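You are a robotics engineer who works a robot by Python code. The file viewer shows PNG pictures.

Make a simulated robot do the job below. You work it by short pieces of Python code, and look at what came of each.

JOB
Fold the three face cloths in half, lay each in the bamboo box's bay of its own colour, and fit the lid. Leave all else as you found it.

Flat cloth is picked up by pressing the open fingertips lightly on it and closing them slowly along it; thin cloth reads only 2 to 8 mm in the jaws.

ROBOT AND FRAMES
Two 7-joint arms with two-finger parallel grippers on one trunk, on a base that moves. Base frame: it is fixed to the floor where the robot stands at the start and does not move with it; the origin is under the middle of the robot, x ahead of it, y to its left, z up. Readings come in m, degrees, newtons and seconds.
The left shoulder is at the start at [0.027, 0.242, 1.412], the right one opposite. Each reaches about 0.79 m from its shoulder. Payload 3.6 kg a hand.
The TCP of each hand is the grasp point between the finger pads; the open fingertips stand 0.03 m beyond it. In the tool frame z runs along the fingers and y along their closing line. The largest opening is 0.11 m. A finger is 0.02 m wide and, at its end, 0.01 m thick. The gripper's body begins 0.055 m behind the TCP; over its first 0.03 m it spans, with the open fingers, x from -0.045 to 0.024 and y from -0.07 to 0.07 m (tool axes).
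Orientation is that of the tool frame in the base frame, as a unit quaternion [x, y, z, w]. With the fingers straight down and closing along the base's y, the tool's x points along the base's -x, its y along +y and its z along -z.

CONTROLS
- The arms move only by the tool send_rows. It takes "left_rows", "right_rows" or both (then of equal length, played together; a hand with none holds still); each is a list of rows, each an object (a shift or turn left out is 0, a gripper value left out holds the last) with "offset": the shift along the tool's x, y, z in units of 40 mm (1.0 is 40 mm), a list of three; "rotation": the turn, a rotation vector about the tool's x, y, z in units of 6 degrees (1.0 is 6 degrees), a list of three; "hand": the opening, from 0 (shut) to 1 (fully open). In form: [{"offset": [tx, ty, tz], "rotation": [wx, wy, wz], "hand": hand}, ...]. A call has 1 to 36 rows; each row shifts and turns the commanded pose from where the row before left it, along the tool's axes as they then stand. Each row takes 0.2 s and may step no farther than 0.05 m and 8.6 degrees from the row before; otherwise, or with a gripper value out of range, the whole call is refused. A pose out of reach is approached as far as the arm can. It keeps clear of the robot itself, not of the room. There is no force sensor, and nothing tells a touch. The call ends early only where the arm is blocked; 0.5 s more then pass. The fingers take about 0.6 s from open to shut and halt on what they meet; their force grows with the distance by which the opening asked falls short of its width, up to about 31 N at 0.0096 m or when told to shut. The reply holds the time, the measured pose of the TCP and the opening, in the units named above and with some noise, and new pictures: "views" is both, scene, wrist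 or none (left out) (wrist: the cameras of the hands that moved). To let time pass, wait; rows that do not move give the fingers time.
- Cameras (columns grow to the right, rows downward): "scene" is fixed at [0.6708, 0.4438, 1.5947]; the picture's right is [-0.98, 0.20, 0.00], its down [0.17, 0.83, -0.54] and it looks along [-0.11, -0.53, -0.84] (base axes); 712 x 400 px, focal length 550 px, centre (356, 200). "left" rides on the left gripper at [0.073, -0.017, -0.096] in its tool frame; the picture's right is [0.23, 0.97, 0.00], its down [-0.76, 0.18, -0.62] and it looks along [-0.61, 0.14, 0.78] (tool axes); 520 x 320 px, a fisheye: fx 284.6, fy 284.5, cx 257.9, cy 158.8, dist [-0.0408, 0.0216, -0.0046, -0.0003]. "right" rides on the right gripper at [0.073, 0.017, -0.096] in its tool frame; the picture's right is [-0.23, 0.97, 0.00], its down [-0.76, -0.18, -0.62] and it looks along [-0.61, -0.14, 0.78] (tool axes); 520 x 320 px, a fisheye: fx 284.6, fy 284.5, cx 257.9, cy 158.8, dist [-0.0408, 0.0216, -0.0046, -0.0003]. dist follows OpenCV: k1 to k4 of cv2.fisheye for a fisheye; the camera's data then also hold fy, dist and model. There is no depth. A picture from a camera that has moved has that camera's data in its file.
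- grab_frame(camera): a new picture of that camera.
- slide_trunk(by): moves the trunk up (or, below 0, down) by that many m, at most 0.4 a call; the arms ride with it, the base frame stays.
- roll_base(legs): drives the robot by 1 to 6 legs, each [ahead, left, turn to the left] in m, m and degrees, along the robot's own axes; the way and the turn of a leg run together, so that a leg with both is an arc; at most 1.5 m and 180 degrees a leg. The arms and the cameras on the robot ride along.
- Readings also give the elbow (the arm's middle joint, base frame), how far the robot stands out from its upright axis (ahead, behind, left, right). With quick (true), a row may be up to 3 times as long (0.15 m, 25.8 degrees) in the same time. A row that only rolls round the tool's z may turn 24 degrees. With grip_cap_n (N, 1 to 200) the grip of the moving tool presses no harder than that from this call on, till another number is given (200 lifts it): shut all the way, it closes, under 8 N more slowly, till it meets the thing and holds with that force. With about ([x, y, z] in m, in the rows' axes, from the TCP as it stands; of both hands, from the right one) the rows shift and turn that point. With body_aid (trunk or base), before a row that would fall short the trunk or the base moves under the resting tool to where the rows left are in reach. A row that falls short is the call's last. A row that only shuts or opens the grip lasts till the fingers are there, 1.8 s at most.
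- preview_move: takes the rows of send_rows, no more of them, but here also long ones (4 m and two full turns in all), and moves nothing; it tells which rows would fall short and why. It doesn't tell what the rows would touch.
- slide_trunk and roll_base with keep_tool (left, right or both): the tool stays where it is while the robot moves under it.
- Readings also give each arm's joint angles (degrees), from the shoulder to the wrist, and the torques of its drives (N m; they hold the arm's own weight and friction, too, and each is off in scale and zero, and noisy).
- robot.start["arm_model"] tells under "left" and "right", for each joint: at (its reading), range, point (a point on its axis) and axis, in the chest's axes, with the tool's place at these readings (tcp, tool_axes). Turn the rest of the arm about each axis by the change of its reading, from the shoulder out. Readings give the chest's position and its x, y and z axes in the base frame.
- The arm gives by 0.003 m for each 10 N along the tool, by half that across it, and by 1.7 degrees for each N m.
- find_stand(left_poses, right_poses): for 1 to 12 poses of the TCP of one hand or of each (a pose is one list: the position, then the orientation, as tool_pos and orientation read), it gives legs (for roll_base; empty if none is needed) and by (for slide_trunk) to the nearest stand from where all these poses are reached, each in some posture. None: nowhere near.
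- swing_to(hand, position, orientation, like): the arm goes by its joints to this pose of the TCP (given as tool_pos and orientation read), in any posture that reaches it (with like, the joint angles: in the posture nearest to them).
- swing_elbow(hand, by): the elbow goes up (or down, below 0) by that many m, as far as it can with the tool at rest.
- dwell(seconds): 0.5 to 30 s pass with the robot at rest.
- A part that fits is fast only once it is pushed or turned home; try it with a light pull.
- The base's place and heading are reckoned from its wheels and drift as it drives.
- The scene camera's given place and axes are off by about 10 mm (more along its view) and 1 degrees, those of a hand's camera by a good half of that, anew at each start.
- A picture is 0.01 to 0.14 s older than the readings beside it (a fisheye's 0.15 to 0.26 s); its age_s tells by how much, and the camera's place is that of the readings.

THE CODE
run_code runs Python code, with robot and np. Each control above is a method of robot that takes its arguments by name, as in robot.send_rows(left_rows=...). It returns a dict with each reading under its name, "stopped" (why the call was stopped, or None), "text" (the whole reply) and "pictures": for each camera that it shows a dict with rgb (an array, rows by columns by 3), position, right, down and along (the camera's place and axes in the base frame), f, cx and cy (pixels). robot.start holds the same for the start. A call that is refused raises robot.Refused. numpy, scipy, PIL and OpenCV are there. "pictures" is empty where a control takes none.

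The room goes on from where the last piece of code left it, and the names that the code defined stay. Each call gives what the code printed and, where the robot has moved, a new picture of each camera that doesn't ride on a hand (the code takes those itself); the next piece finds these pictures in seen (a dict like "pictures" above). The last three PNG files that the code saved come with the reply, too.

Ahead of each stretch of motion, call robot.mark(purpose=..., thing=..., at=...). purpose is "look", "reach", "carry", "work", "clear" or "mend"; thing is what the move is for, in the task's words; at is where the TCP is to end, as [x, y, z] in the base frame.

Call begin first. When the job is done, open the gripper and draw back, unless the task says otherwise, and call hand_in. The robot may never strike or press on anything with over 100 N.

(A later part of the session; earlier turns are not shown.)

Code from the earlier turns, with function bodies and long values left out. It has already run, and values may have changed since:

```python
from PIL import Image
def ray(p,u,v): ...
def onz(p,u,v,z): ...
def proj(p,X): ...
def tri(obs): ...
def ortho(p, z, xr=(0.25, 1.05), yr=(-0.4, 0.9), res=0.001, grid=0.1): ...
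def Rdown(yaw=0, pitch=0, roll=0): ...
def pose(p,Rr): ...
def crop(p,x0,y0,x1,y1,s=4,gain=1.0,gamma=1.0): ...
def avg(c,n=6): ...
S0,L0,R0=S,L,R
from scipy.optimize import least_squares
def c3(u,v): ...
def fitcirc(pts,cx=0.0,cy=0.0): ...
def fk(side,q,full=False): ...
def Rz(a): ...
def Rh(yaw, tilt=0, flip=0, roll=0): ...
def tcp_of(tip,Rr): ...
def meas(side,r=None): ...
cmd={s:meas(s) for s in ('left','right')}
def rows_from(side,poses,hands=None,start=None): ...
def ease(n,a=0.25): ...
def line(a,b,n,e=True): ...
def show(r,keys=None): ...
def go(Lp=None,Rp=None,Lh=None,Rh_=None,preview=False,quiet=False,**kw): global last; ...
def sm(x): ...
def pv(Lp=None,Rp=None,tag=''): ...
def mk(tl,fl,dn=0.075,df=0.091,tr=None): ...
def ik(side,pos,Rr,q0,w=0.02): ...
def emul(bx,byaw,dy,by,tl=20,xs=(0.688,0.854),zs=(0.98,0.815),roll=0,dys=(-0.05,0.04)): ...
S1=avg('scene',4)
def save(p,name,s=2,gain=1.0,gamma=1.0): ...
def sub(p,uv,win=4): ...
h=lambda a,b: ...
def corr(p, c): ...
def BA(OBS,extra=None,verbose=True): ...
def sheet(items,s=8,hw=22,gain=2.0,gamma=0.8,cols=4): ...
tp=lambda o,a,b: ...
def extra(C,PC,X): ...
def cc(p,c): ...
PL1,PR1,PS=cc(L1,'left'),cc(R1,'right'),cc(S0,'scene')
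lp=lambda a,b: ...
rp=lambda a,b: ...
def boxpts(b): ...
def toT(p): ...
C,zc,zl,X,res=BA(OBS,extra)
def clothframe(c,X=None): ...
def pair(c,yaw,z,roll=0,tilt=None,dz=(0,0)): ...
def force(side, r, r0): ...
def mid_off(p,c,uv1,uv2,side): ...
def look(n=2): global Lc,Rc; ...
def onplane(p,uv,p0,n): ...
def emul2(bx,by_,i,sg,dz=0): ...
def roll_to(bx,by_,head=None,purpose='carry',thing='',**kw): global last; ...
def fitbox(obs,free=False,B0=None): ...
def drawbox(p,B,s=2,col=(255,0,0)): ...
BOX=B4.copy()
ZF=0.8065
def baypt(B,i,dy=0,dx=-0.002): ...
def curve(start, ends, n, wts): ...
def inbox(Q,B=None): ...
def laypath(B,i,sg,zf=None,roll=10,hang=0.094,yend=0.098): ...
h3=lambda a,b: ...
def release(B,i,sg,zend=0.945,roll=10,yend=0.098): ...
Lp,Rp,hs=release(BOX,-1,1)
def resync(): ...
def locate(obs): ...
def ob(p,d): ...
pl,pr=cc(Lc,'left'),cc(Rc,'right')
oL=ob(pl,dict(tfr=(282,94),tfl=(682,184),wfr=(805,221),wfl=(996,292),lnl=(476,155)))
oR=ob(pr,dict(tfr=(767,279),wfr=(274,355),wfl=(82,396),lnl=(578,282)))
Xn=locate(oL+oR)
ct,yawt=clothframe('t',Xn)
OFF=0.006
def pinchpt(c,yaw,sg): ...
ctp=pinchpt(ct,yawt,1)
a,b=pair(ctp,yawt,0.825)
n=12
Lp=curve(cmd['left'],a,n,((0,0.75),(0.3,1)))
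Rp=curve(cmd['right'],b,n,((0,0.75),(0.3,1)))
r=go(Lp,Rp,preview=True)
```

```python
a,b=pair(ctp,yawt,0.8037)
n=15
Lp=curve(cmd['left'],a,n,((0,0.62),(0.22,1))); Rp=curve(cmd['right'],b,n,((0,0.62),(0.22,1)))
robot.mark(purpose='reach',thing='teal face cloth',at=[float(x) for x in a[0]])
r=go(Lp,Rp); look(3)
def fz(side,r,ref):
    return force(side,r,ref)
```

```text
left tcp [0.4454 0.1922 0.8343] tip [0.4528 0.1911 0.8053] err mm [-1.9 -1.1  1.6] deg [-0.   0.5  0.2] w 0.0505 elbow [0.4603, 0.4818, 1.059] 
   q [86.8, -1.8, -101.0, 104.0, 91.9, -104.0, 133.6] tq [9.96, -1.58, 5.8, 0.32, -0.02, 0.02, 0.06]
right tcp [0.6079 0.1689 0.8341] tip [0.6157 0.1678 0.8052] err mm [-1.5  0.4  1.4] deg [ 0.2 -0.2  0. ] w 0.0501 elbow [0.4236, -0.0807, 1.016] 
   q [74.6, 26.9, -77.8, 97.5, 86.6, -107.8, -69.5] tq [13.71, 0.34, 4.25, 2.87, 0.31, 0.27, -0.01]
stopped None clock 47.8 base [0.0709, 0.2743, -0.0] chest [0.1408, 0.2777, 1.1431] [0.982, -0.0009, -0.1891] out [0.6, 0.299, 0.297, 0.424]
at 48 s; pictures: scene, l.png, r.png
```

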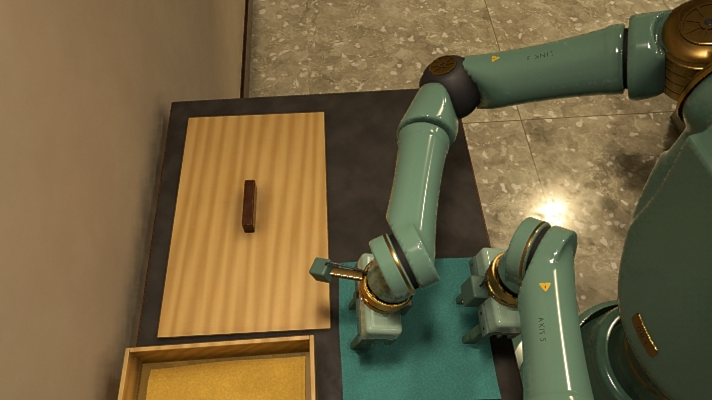

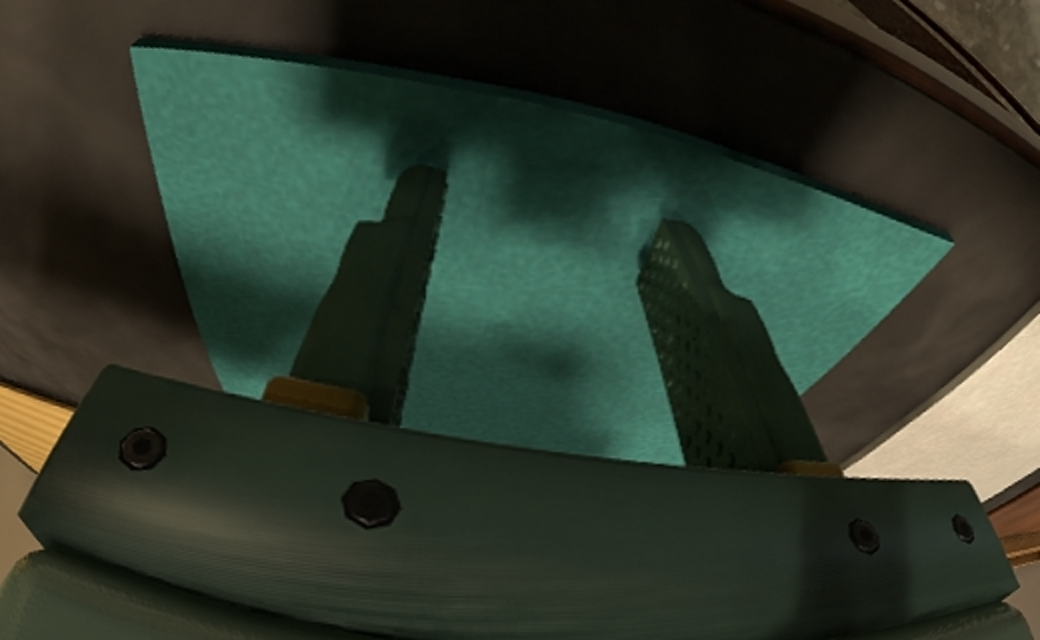

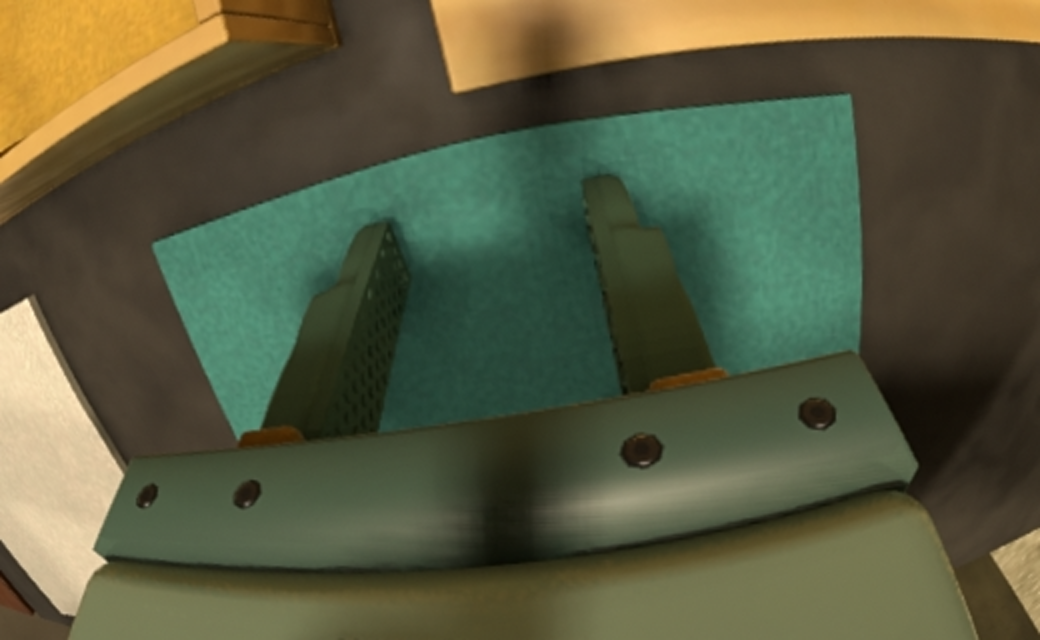

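```python
yawc=yawt
mid_off(Lc,'left',(130,46),(954,241),'left'); mid_off(Rc,'right',(152,244),(851,94),'right')
def pinch(thing):
    robot.mark(purpose='work',thing=thing,at=[float(x) for x in cmd['left'][0]])
    n=13; hs=list(np.linspace(0.455,0,n+1)[1:])+[0]
    dz=[np.array([0,0,-0.0004*min(1,(k+1)/n)]) for k in range(n+1)]
    return go([(cmd['left'][0]+d,cmd['left'][1]) for d in dz],[(cmd['right'][0]+d,cmd['right'][1]) for d in dz],hs,hs)
r=pinch('teal face cloth'); look()
```

```text
[0.4064 0.0964 0.8032] [0.4381 0.3082 0.8032] 0.21409448791765745 [-0.0319  0.0065 -0.0021]
[0.656  0.2749 0.8032] [0.6234 0.0612 0.8032] 0.21622528335310326 [ 0.0237  0.0038 -0.0019]
left tcp [0.4457 0.1921 0.8344] tip [0.4532 0.1908 0.8054] err mm [-1.6 -1.2  2.1] deg [-0.2  0.4  0.2] w 0.0052 elbow [0.4603, 0.4796, 1.0564] 
   q [86.9, -1.6, -101.0, 104.2, 91.6, -103.7, 133.6] tq [9.39, -1.95, 5.21, 0.38, 0.34, -0.01, 0.0]
right tcp [0.608  0.1689 0.8339] tip [0.6157 0.1677 0.8049] err mm [-1.4  0.4  1.6] deg [ 0.   0.  -0.1] w 0.0043 elbow [0.4239, -0.0794, 1.0174] 
   q [74.7, 26.7, -77.9, 97.3, 86.9, -108.0, -69.4] tq [14.5, 0.16, 4.12, 1.72, -0.35, -0.17, 0.01]
stopped None clock 53.1 base [0.0709, 0.2743, -0.0] chest [0.141, 0.2775, 1.143] [0.9819, -0.001, -0.1893] out [0.601, 0.299, 0.297, 0.424]
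at 53 s; pictures: scene, l.png, r.png
```

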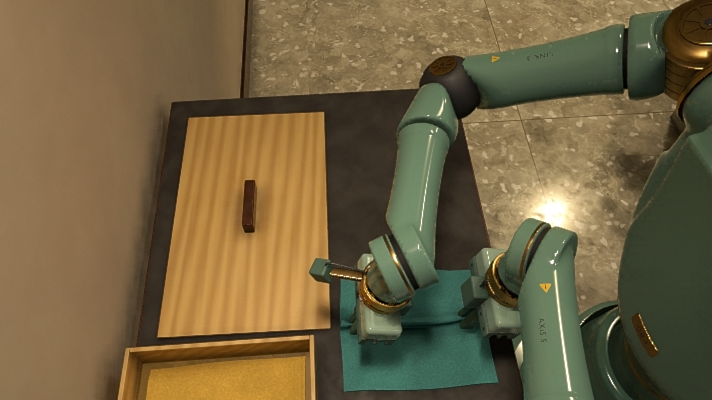

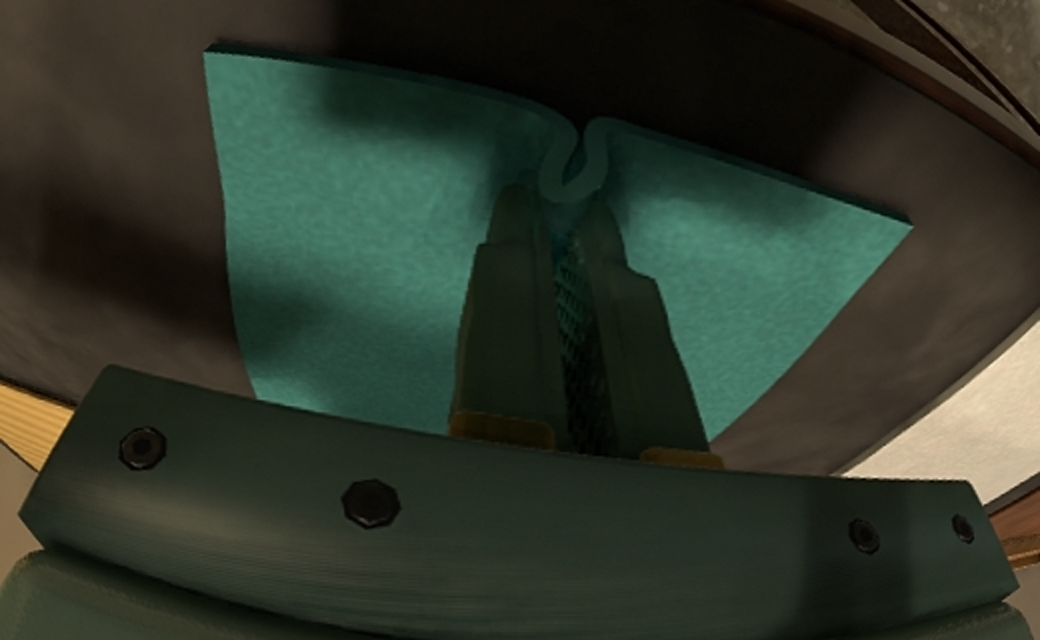

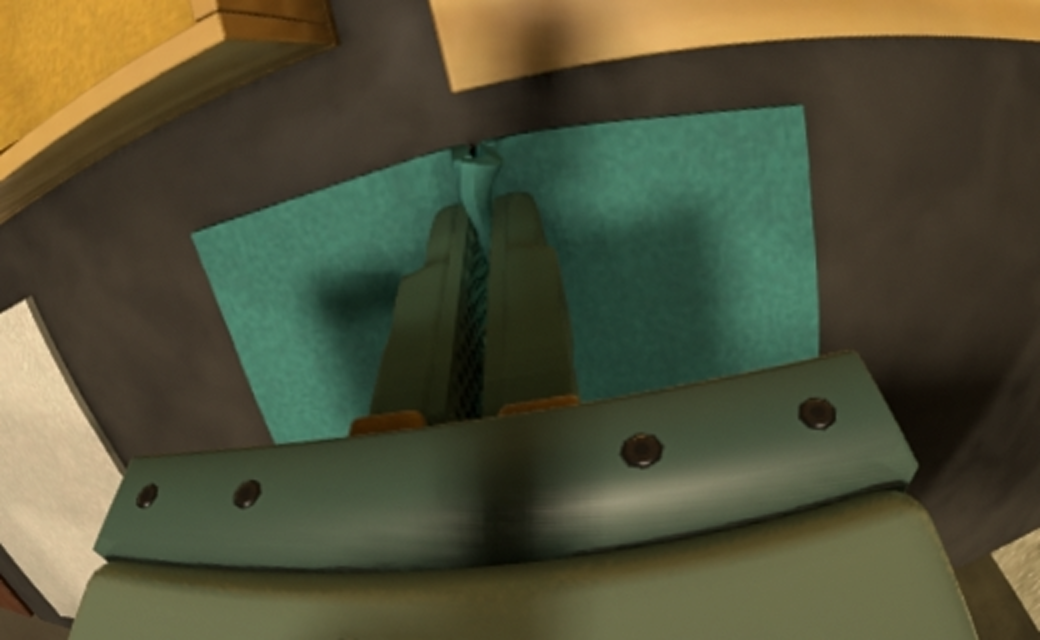

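```python
mid_off(Lc,'left',(204,51),(913,225),'left'); mid_off(Rc,'right',(191,235),(804,105),'right')
def lift(c,yaw,thing,z=0.985):
    a,b=pair(c,yaw,z); n=12
    Lp,Rp=line(cmd['left'],a,n),line(cmd['right'],b,n)
    r=go(Lp,Rp,preview=True)
    if 'every row' in r['text']:
        robot.mark(purpose='work',thing=thing,at=[float(x) for x in a[0]])
        go(Lp,Rp); look()
lift(ctp,yawt,'teal face cloth')
pl0,pr0=cc(L0,'left'),cc(R0,'right')
print('leg foot corners',[toT(onz(pl0,260+a_/4,b_/4,0)) for a_,b_ in [(428,213),(447,191),(462,200)]], toT(onz(pr0,*h(922,18),0)))
Image.fromarray(np.hstack([ortho(cc(S1,'scene'),z_,(-0.35,0.4),(-0.35,0.35),0.0012,0.1) for z_ in (0.15,0.25)])).save('a.png')
```

```text
[0.4113 0.1165 0.8032] [0.4365 0.2889 0.8032] 0.17420735700321552 [-0.0307  0.0073 -0.0022]
[0.6517 0.2583 0.8032] [0.6232 0.0786 0.8032] 0.18189461739253276 [ 0.0214  0.004  -0.0017]
every row is in reach
left tcp [0.4474 0.1925 1.0147] tip [0.455  0.1915 0.9857] err mm [ 0.1 -0.8  0.7] deg [0.2 0.2 0.1] w 0.0052 elbow [0.4634, 0.4814, 1.198] 
   q [110.9, -1.6, -87.3, 107.3, 122.7, -112.6, 137.3] tq [11.05, 0.78, 7.08, -2.54, -0.11, -0.19, 0.02]
right tcp [0.6077 0.1687 1.016 ] tip [0.6154 0.1675 0.987 ] err mm [-1.7  0.2  2. ] deg [ 0.   0.  -0.1] w 0.0043 elbow [0.4486, -0.0864, 1.134] 
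   q [97.8, 27.6, -75.9, 101.0, 118.6, -125.1, -57.4] tq [16.66, -0.81, 5.24, 0.23, -0.38, -0.24, 0.01]
stopped None clock 56.0 base [0.0709, 0.2743, -0.0] chest [0.1416, 0.2766, 1.1446] [0.9822, -0.0009, -0.188] out [0.6, 0.299, 0.297, 0.428]
leg foot corners [array([0.429, 0.673]), array([0.3986, 0.6798]), array([0.3993, 0.6995])] [0.4095 0.6805]
at 56 s; pictures: scene, l.png, r.png, a.png
```

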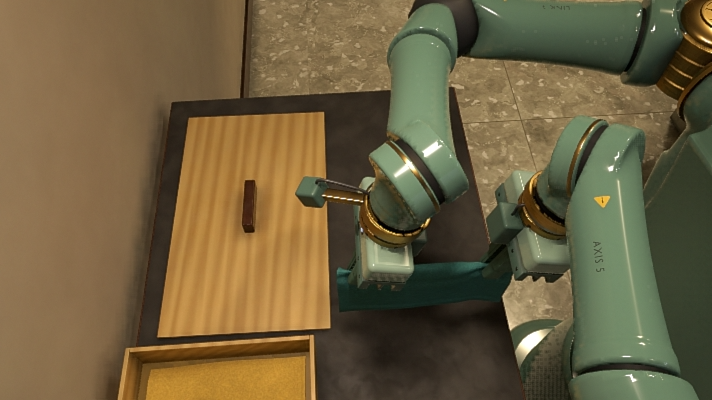

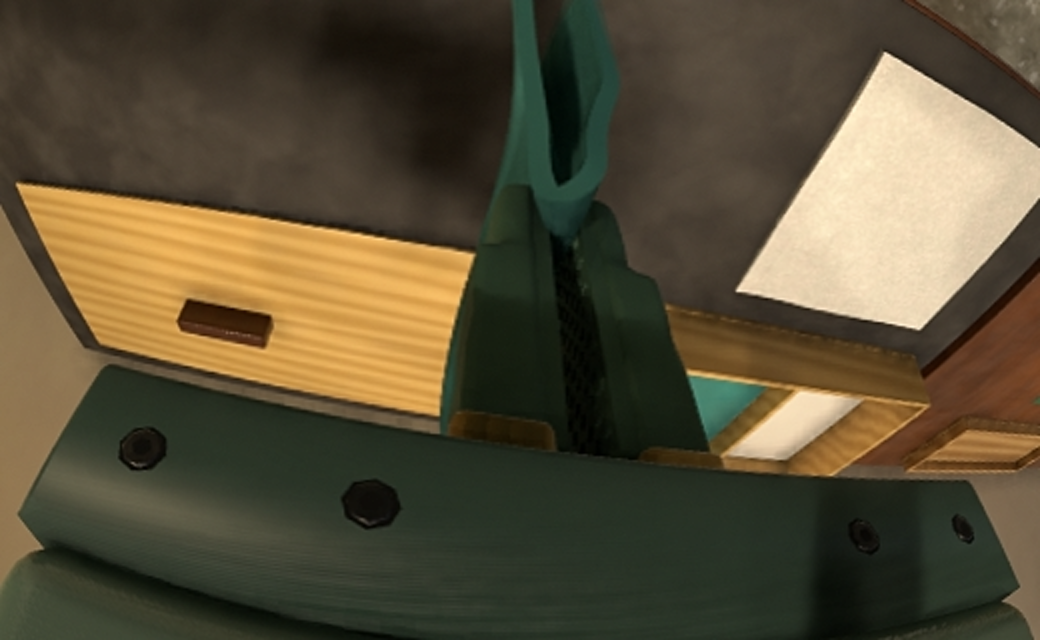

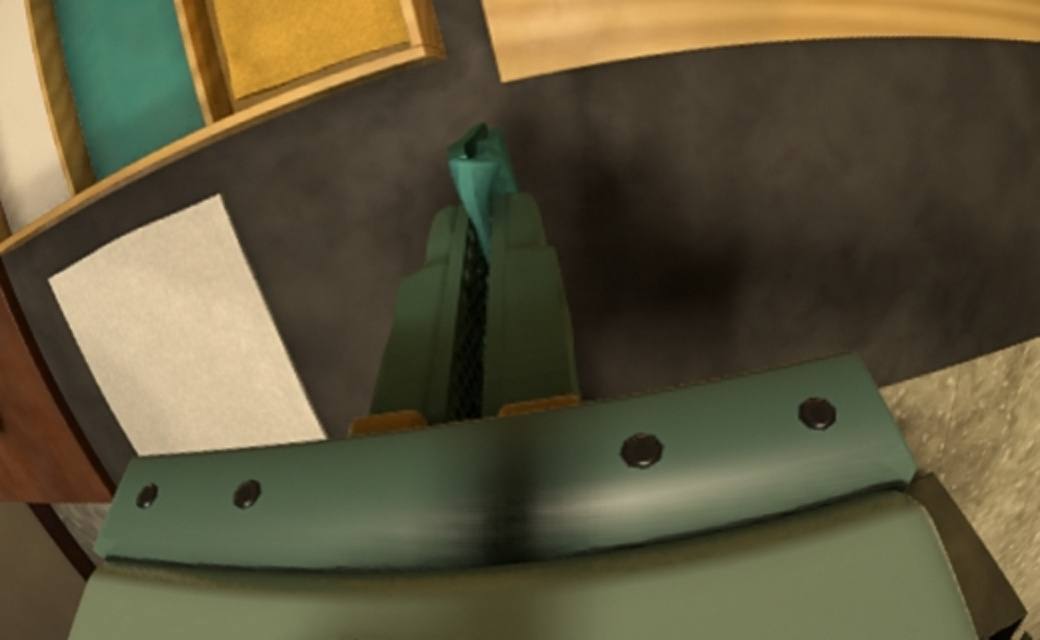

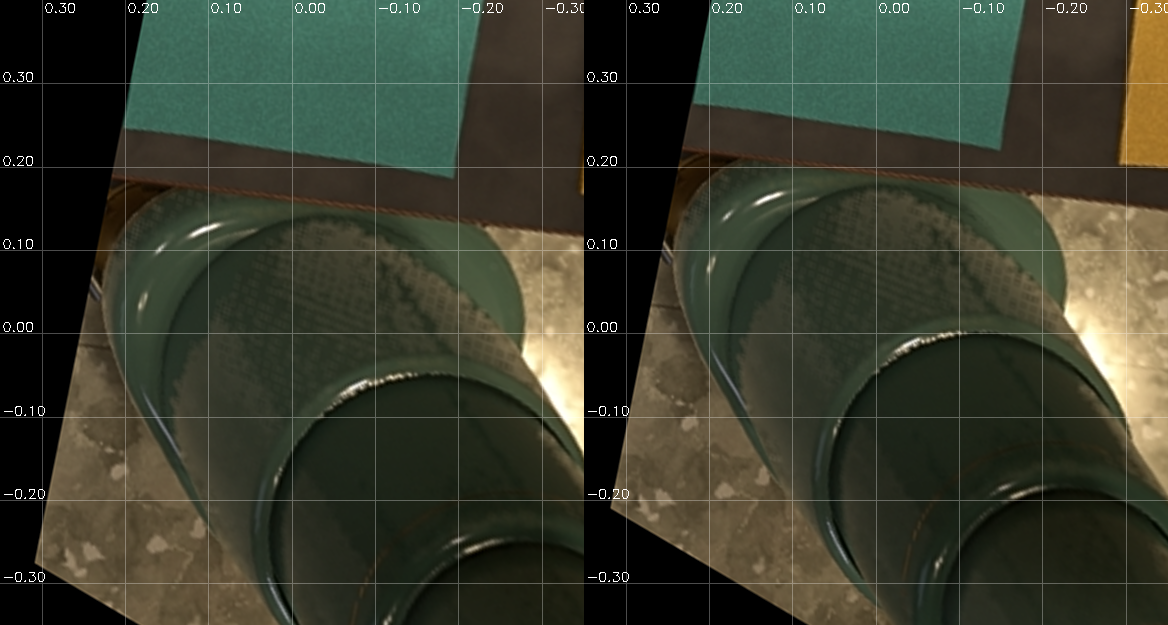

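```python
Sc=avg('scene',4); Lc=avg('left',4); Rc=avg('right',4)
Image.fromarray(crop(Sc,320,220,530,340,7,2.0,0.7)).save('a.png')
Image.fromarray(np.hstack([crop(Lc,200,0,350,230,5,2,0.7),crop(Rc,190,30,300,260,5,2,0.7)])).save('b.png')
```

```text
at 57 s; pictures: a.png, b.png
```

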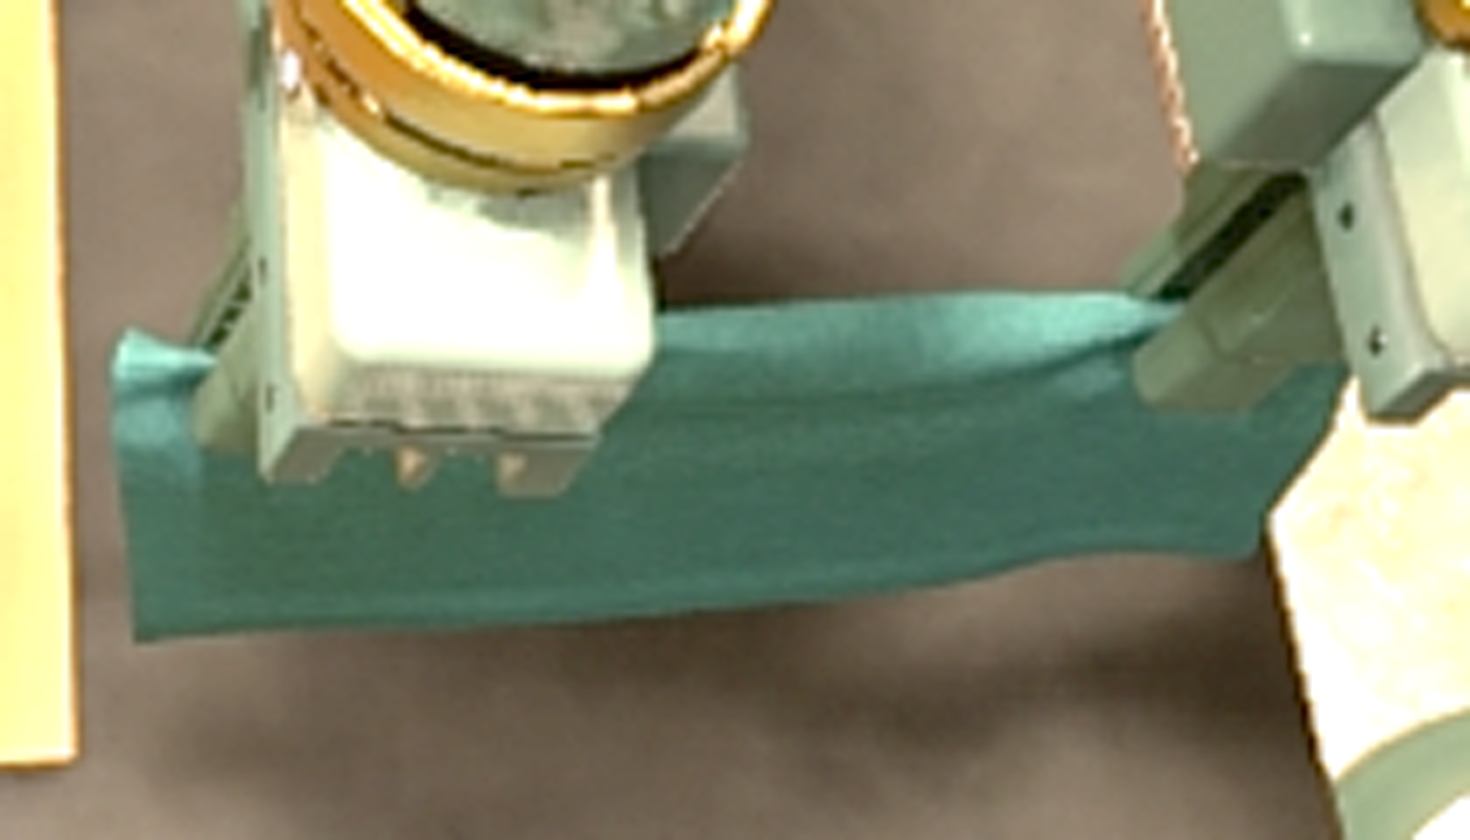

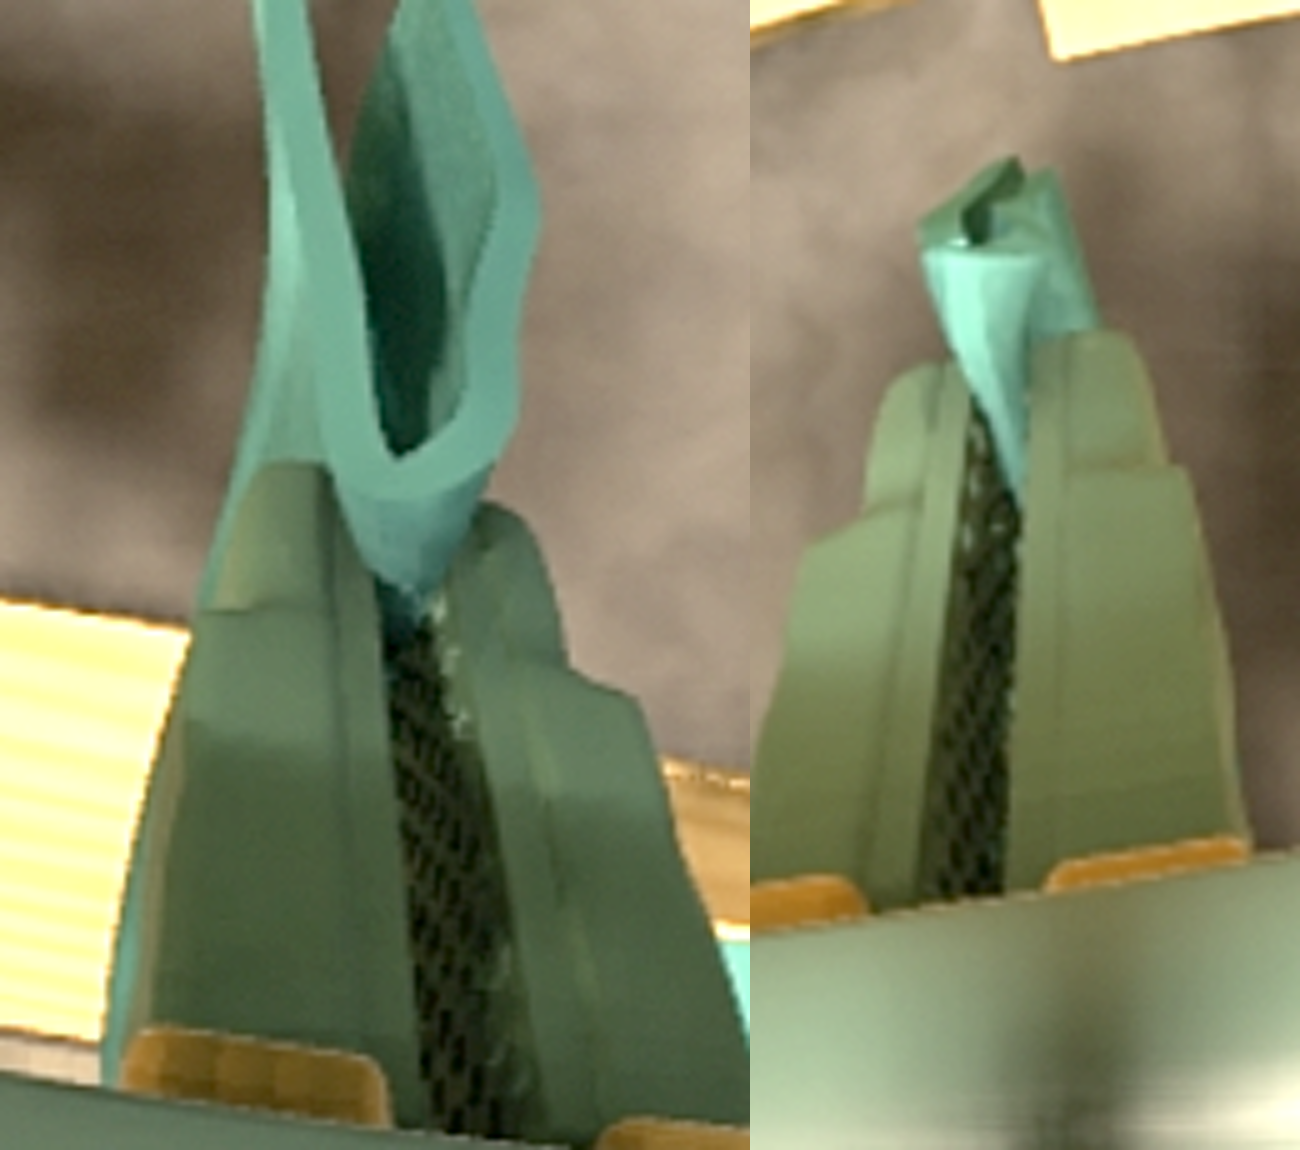

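```python
pl=cc(Lc,'left'); pr=cc(Rc,'right')
loc=lambda Q:Rz(-yawt).apply(Q-[*ctp,0])
for a_,b_ in [(103,1060),(112,950),(150,760),(200,590),(250,430),(270,250),(255,10)]:
    o,d=ray(pl,200+a_/5-0.5,b_/5-0.5)
    print((a_,b_),[loc(o+d*(z_-o[2])/d[2]).round(3) for z_ in (0.98,0.95,0.92,0.895)])
for a_,b_ in [(1018-750,157),(1055-750,170),(1097-750,330),(1190-750,480),(1250-750,840)]:
    o,d=ray(pr,190+a_/5-0.5,30+b_/5-0.5)
    print((a_,b_),[loc(o+d*(z_-o[2])/d[2]).round(3) for z_ in (0.95,0.92,0.895)])
ps=cc(Sc,'scene')
for a_,b_ in [(135,640),(500,625),(900,592),(1100,547),(1250,553),(900,292),(700,312),(128,328)]:
    o,d=ray(ps,320+a_/7-0.5,220+b_/7-0.5); print((a_,b_),[loc(o+d*(z_-o[2])/d[2]).round(3) for z_ in (1.0,0.886)])
```

```text
(103, 1060) [array([ 0.042, -0.01 ,  0.98 ]), array([ 0.104, -0.007,  0.95 ]), array([ 0.166, -0.003,  0.92 ]), array([ 0.217, -0.   ,  0.895])]
(112, 950) [array([ 0.006, -0.013,  0.98 ]), array([ 0.057, -0.01 ,  0.95 ]), array([ 0.109, -0.008,  0.92 ]), array([ 0.152, -0.005,  0.895])]
(150, 760) [array([-0.038, -0.014,  0.98 ]), array([ 0.   , -0.012,  0.95 ]), array([ 0.038, -0.009,  0.92 ]), array([ 0.07 , -0.007,  0.895])]
(200, 590) [array([-0.067, -0.013,  0.98 ]), array([-0.037, -0.011,  0.95 ]), array([-0.007, -0.008,  0.92 ]), array([ 0.018, -0.006,  0.895])]
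(250, 430) [array([-0.088, -0.013,  0.98 ]), array([-0.065, -0.01 ,  0.95 ]), array([-0.041, -0.007,  0.92 ]), array([-0.022, -0.005,  0.895])]
(270, 250) [array([-0.107, -0.015,  0.98 ]), array([-0.089, -0.013,  0.95 ]), array([-0.072, -0.011,  0.92 ]), array([-0.057, -0.01 ,  0.895])]
(255, 10) [array([-0.128, -0.021,  0.98 ]), array([-0.116, -0.021,  0.95 ]), array([-0.105, -0.021,  0.92 ]), array([-0.095, -0.02 ,  0.895])]
(268, 157) [array([ 0.112, -0.001,  0.95 ]), array([0.11 , 0.003, 0.92 ]), array([0.109, 0.006, 0.895])]
(305, 170) [array([ 0.109, -0.005,  0.95 ]), array([ 0.107, -0.002,  0.92 ]), array([0.105, 0.001, 0.895])]
(347, 330) [array([ 0.088, -0.005,  0.95 ]), array([ 0.082, -0.003,  0.92 ]), array([ 0.077, -0.   ,  0.895])]
(440, 480) [array([ 0.065, -0.013,  0.95 ]), array([ 0.056, -0.012,  0.92 ]), array([ 0.048, -0.01 ,  0.895])]
(500, 840) [array([ 0.009, -0.011,  0.95 ]), array([-0.01, -0.01,  0.92]), array([-0.026, -0.008,  0.895])]
(135, 640) [array([0.107, 0.058, 1.   ]), array([0.108, 0.014, 0.886])]
(500, 625) [array([0.047, 0.058, 1.   ]), array([0.037, 0.014, 0.886])]
(900, 592) [array([-0.018,  0.056,  1.   ]), array([-0.041,  0.011,  0.886])]
(1100, 547) [array([-0.052,  0.049,  1.   ]), array([-0.081,  0.003,  0.886])]
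(1250, 553) [array([-0.077,  0.051,  1.   ]), array([-0.11 ,  0.006,  0.886])]
(900, 292) [array([-0.026,  0.002,  1.   ]), array([-0.05 , -0.054,  0.886])]
(700, 312) [array([0.009, 0.004, 1.   ]), array([-0.008, -0.051,  0.886])]
(128, 328) [array([0.106, 0.002, 1.   ]), array([ 0.108, -0.053,  0.886])]
at 57 s; pictures: none, as the robot has not moved
```

```python
r=roll_to(0.167,0.519,thing='teal face cloth')
resync(); look(4)
```

```text
left tcp [0.6109 0.4076 1.0144] tip [0.6184 0.4065 0.9854] err mm [-1.3 -3.2  0.4] deg [0.3 0.3 0.2] w 0.0052 elbow [0.6292, 0.6929, 1.1975] 
   q [110.9, -1.6, -87.3, 107.3, 122.7, -112.6, 137.4] tq [10.66, 0.47, 7.03, -2.22, -0.19, -0.11, -0.01]
right tcp [0.7718 0.3812 1.0131] tip [0.7794 0.38   0.9841] err mm [-2.4 -3.7 -0.9] deg [0.  0.1 0.1] w 0.0043 elbow [0.61, 0.1337, 1.1323] 
   q [97.8, 27.6, -75.9, 100.9, 118.6, -125.1, -57.5] tq [16.79, -0.14, 5.07, 0.17, -0.35, -0.3, 0.09]
stopped None clock 60.6 base [0.2364, 0.4945, -0.4] chest [0.3045, 0.4948, 1.1444] [0.9822, -0.0062, -0.188] out [0.601, 0.328, 0.297, 0.427]
base in table frame [0.1671 0.522 ]
resync [-1.8703 -3.491  -0.0683] yaw err 0.13669273877469668
at 61 s; pictures: scene, l.png, r.png
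```

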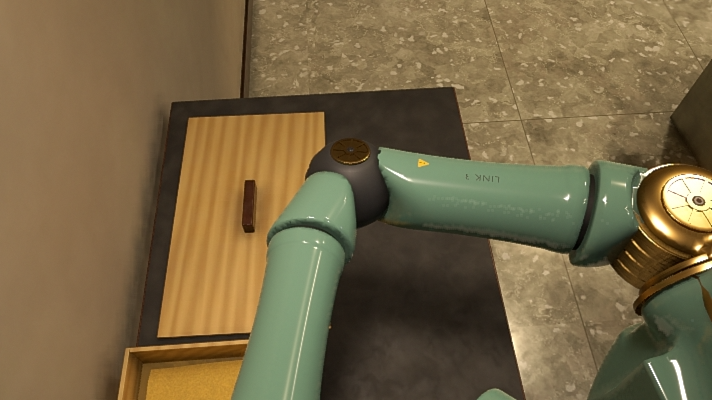

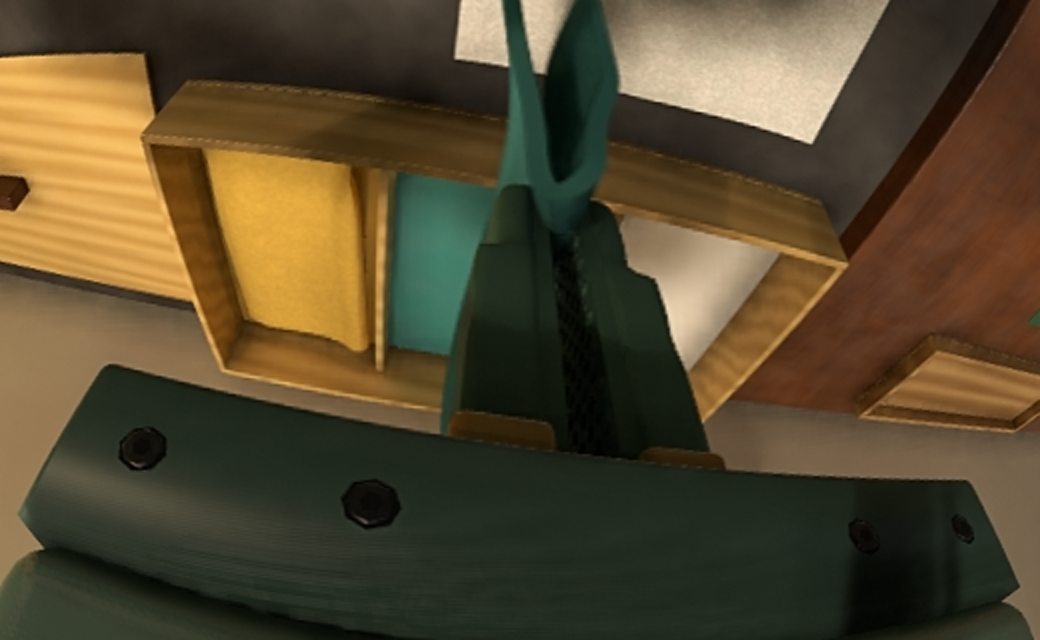

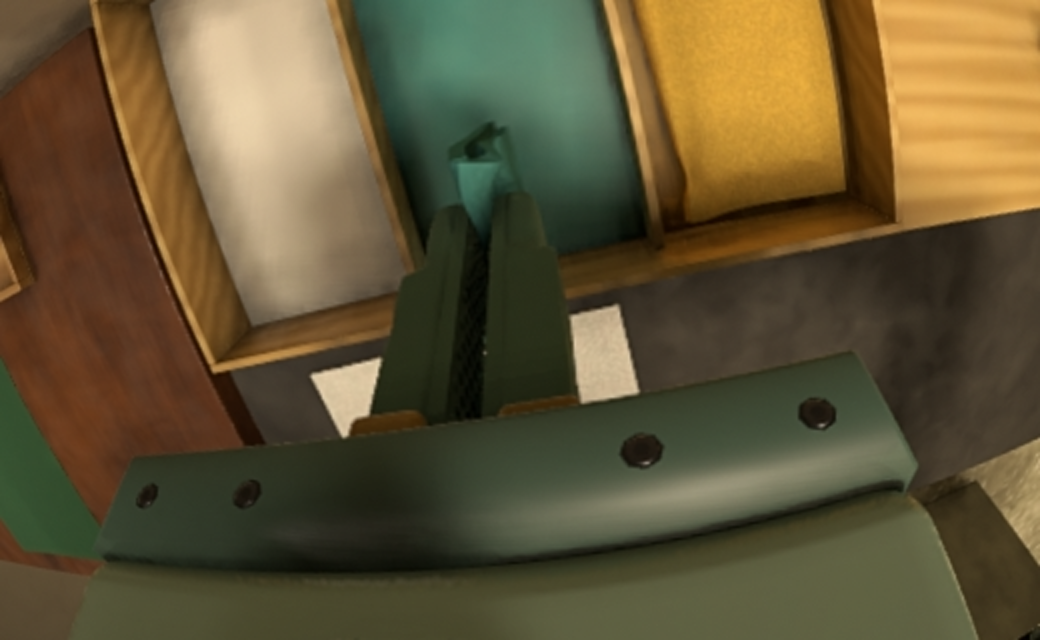

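```python
pl,pr=cc(Lc,'left'),cc(Rc,'right')
def bo(p,d): return [(p,k,h(*v)) for k,v in d.items()]
oL=bo(pl,dict(rim_nr=(141,136),bot_nr=(187,80),rim_fr=(221,371),rim_nl=(849,264),bot_nl=(821,200),d1_f=(380,372)))
oR=bo(pr,dict(rim_nl=(213,373),rim_nr=(897,231),fl_nl=(251,327),d1_n=(660,247)))
fitbox(oL); fitbox(oR); BOX=fitbox(oL+oR)
Image.fromarray(drawbox(pl,BOX,3)).save('l.png');Image.fromarray(drawbox(pr,BOX,3)).save('r.png')
print('dark thing',toT(onz(PS,672,120,0)),toT(onz(PS,711,175,0)))
def approach(B,i,sg,hang,y0=0.024):
    a,b=pair(baypt(B,i,sg*(y0-0.067)),B[2],ZF+hang+0.018); n=14
    return curve(cmd['left'],a,n,((0,0.68),(0.55,1))),curve(cmd['right'],b,n,((0,0.68),(0.55,1)))
def laypath(B,i,sg,roll=10,hang=0.100,yend=0.096):
    key=np.array([(0.019,0.107),(0.013,0.101),(0.013,0.094),(0.019,0.088),(0.027,0.082),(0.036,0.075),(0.045,0.068),(0.054,0.060),(0.063,0.051),(0.072,0.042),(0.080,0.033),(0.087,0.026),(0.092,0.020),(0.096,0.016),(0.098,0.015)])
    key[:,1]+=(hang-0.094)*np.linspace(1,0,len(key))**2; key[:,0]+=(yend-0.098)*np.linspace(0,1,len(key))
    out=[]
    for k,(y_,z_) in enumerate(key):
        out.append(pair(baypt(B,i,sg*(y_-0.067)),B[2],ZF+z_,-sg*roll*sm((k-1)/(len(key)-2)*1.1)))
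    return [o[0] for o in out],[o[1] for o in out]
La,Ra=approach(BOX,0,1,0.1); Ll,Rl=laypath(BOX,0,1)
r=go(La+Ll,Ra+Rl,preview=True)
```

```text
[ 0.8333  0.3803 -7.0833  0.2537  0.4239  0.0607  0.0325  0.0057  0.0689] [-0.8 -0.   0.3 -0.   0.8 -0.2 -0.2  0.5 -0.3 -0.1  0.5 -1.7]
[ 0.8331  0.3823 -7.4769  0.2537  0.4239  0.0607  0.0325  0.0057  0.0689] [-0.3  0.1  2.5 -0.5  0.4 -0.4 -1.1  1.1]
[ 0.8334  0.3812 -7.3274  0.2537  0.4239  0.0607  0.0325  0.0057  0.0689] [ 0.  -0.6  1.1 -0.6  0.9 -0.4  0.2  1.2  0.2  0.6  0.7 -1.7  0.5 -0.   3.4 -1.5  1.2 -0.5  0.   0.4]
dark thing [-0.6745 -0.7636] [-0.7171 -0.5055]
every row is in reach
at 62 s; pictures: scene, l.png, r.png
```

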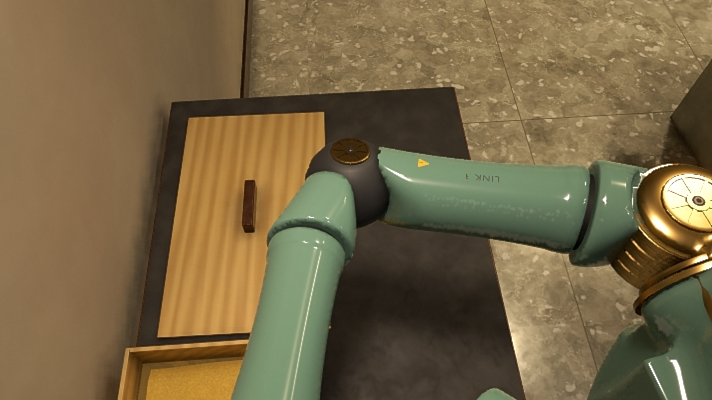

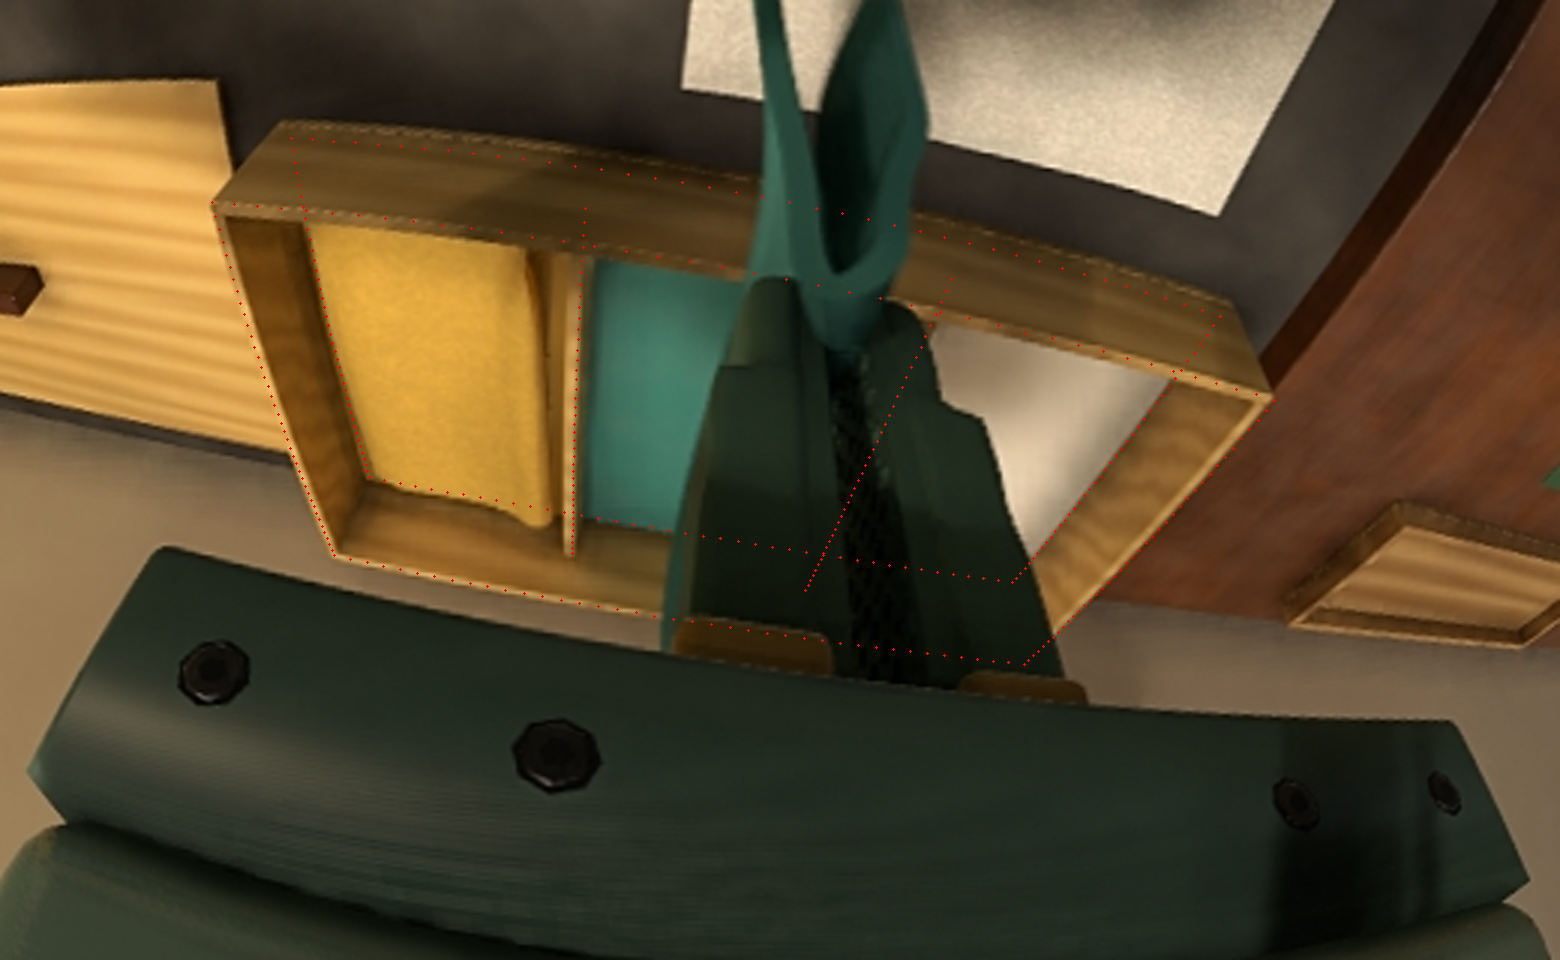

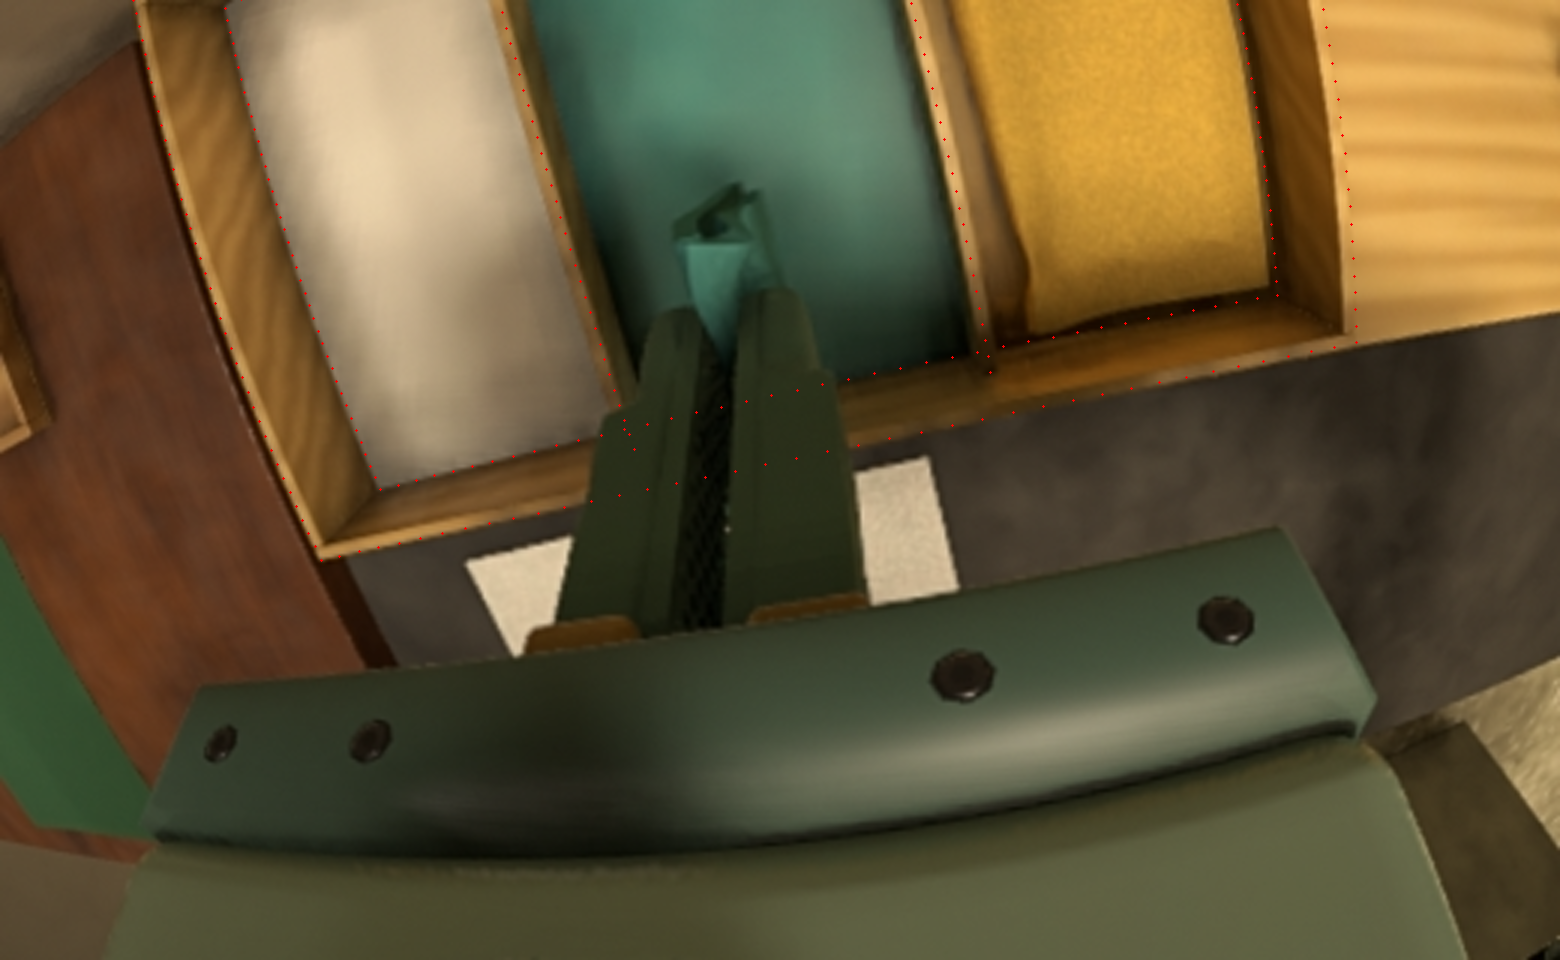

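```python
def baypt(B,i,dy=0,dx=0.0):
    return np.array(B[:2])+Rz(B[2]).apply([dx,i*0.139+dy,0])[:2]
La,Ra=approach(BOX,0,1,0.1); Ll,Rl=laypath(BOX,0,1)
robot.mark(purpose='carry',thing='teal face cloth',at=[float(x) for x in Ll[-1][0]])
r=go(La+Ll,Ra+Rl); look(3)
save(Lc,'l.png',3,1.5,0.8);save(Rc,'r.png',3,1.5,0.8)
```

```text
left tcp [0.7531 0.4268 0.8501] tip [0.76   0.4211 0.8215] err mm [0.4 0.9 0.1] deg [0.7 0.3 0. ] w 0.0051 elbow [0.6248, 0.74, 1.0488] 
   q [82.7, 6.6, -87.7, 84.9, 87.3, -89.6, 100.6] tq [13.1, -2.09, 6.79, 0.95, 0.13, 0.21, 0.01]
right tcp [0.9156 0.4053 0.8502] tip [0.9227 0.3994 0.8217] err mm [0.2 0.3 0.2] deg [ 0.1 -0.1  0.3] w 0.0043 elbow [0.6212, 0.2987, 1.0605] 
   q [84.4, -3.6, -73.5, 33.9, 79.0, -98.0, -106.7] tq [20.46, -0.82, 2.56, 2.66, -0.68, -0.21, 0.04]
stopped None clock 67.9 base [0.2363, 0.4943, -0.4] chest [0.3036, 0.4933, 1.145] [0.9824, -0.0062, -0.1867] out [0.748, 0.328, 0.309, 0.298]
at 68 s; pictures: scene, l.png, r.png
```

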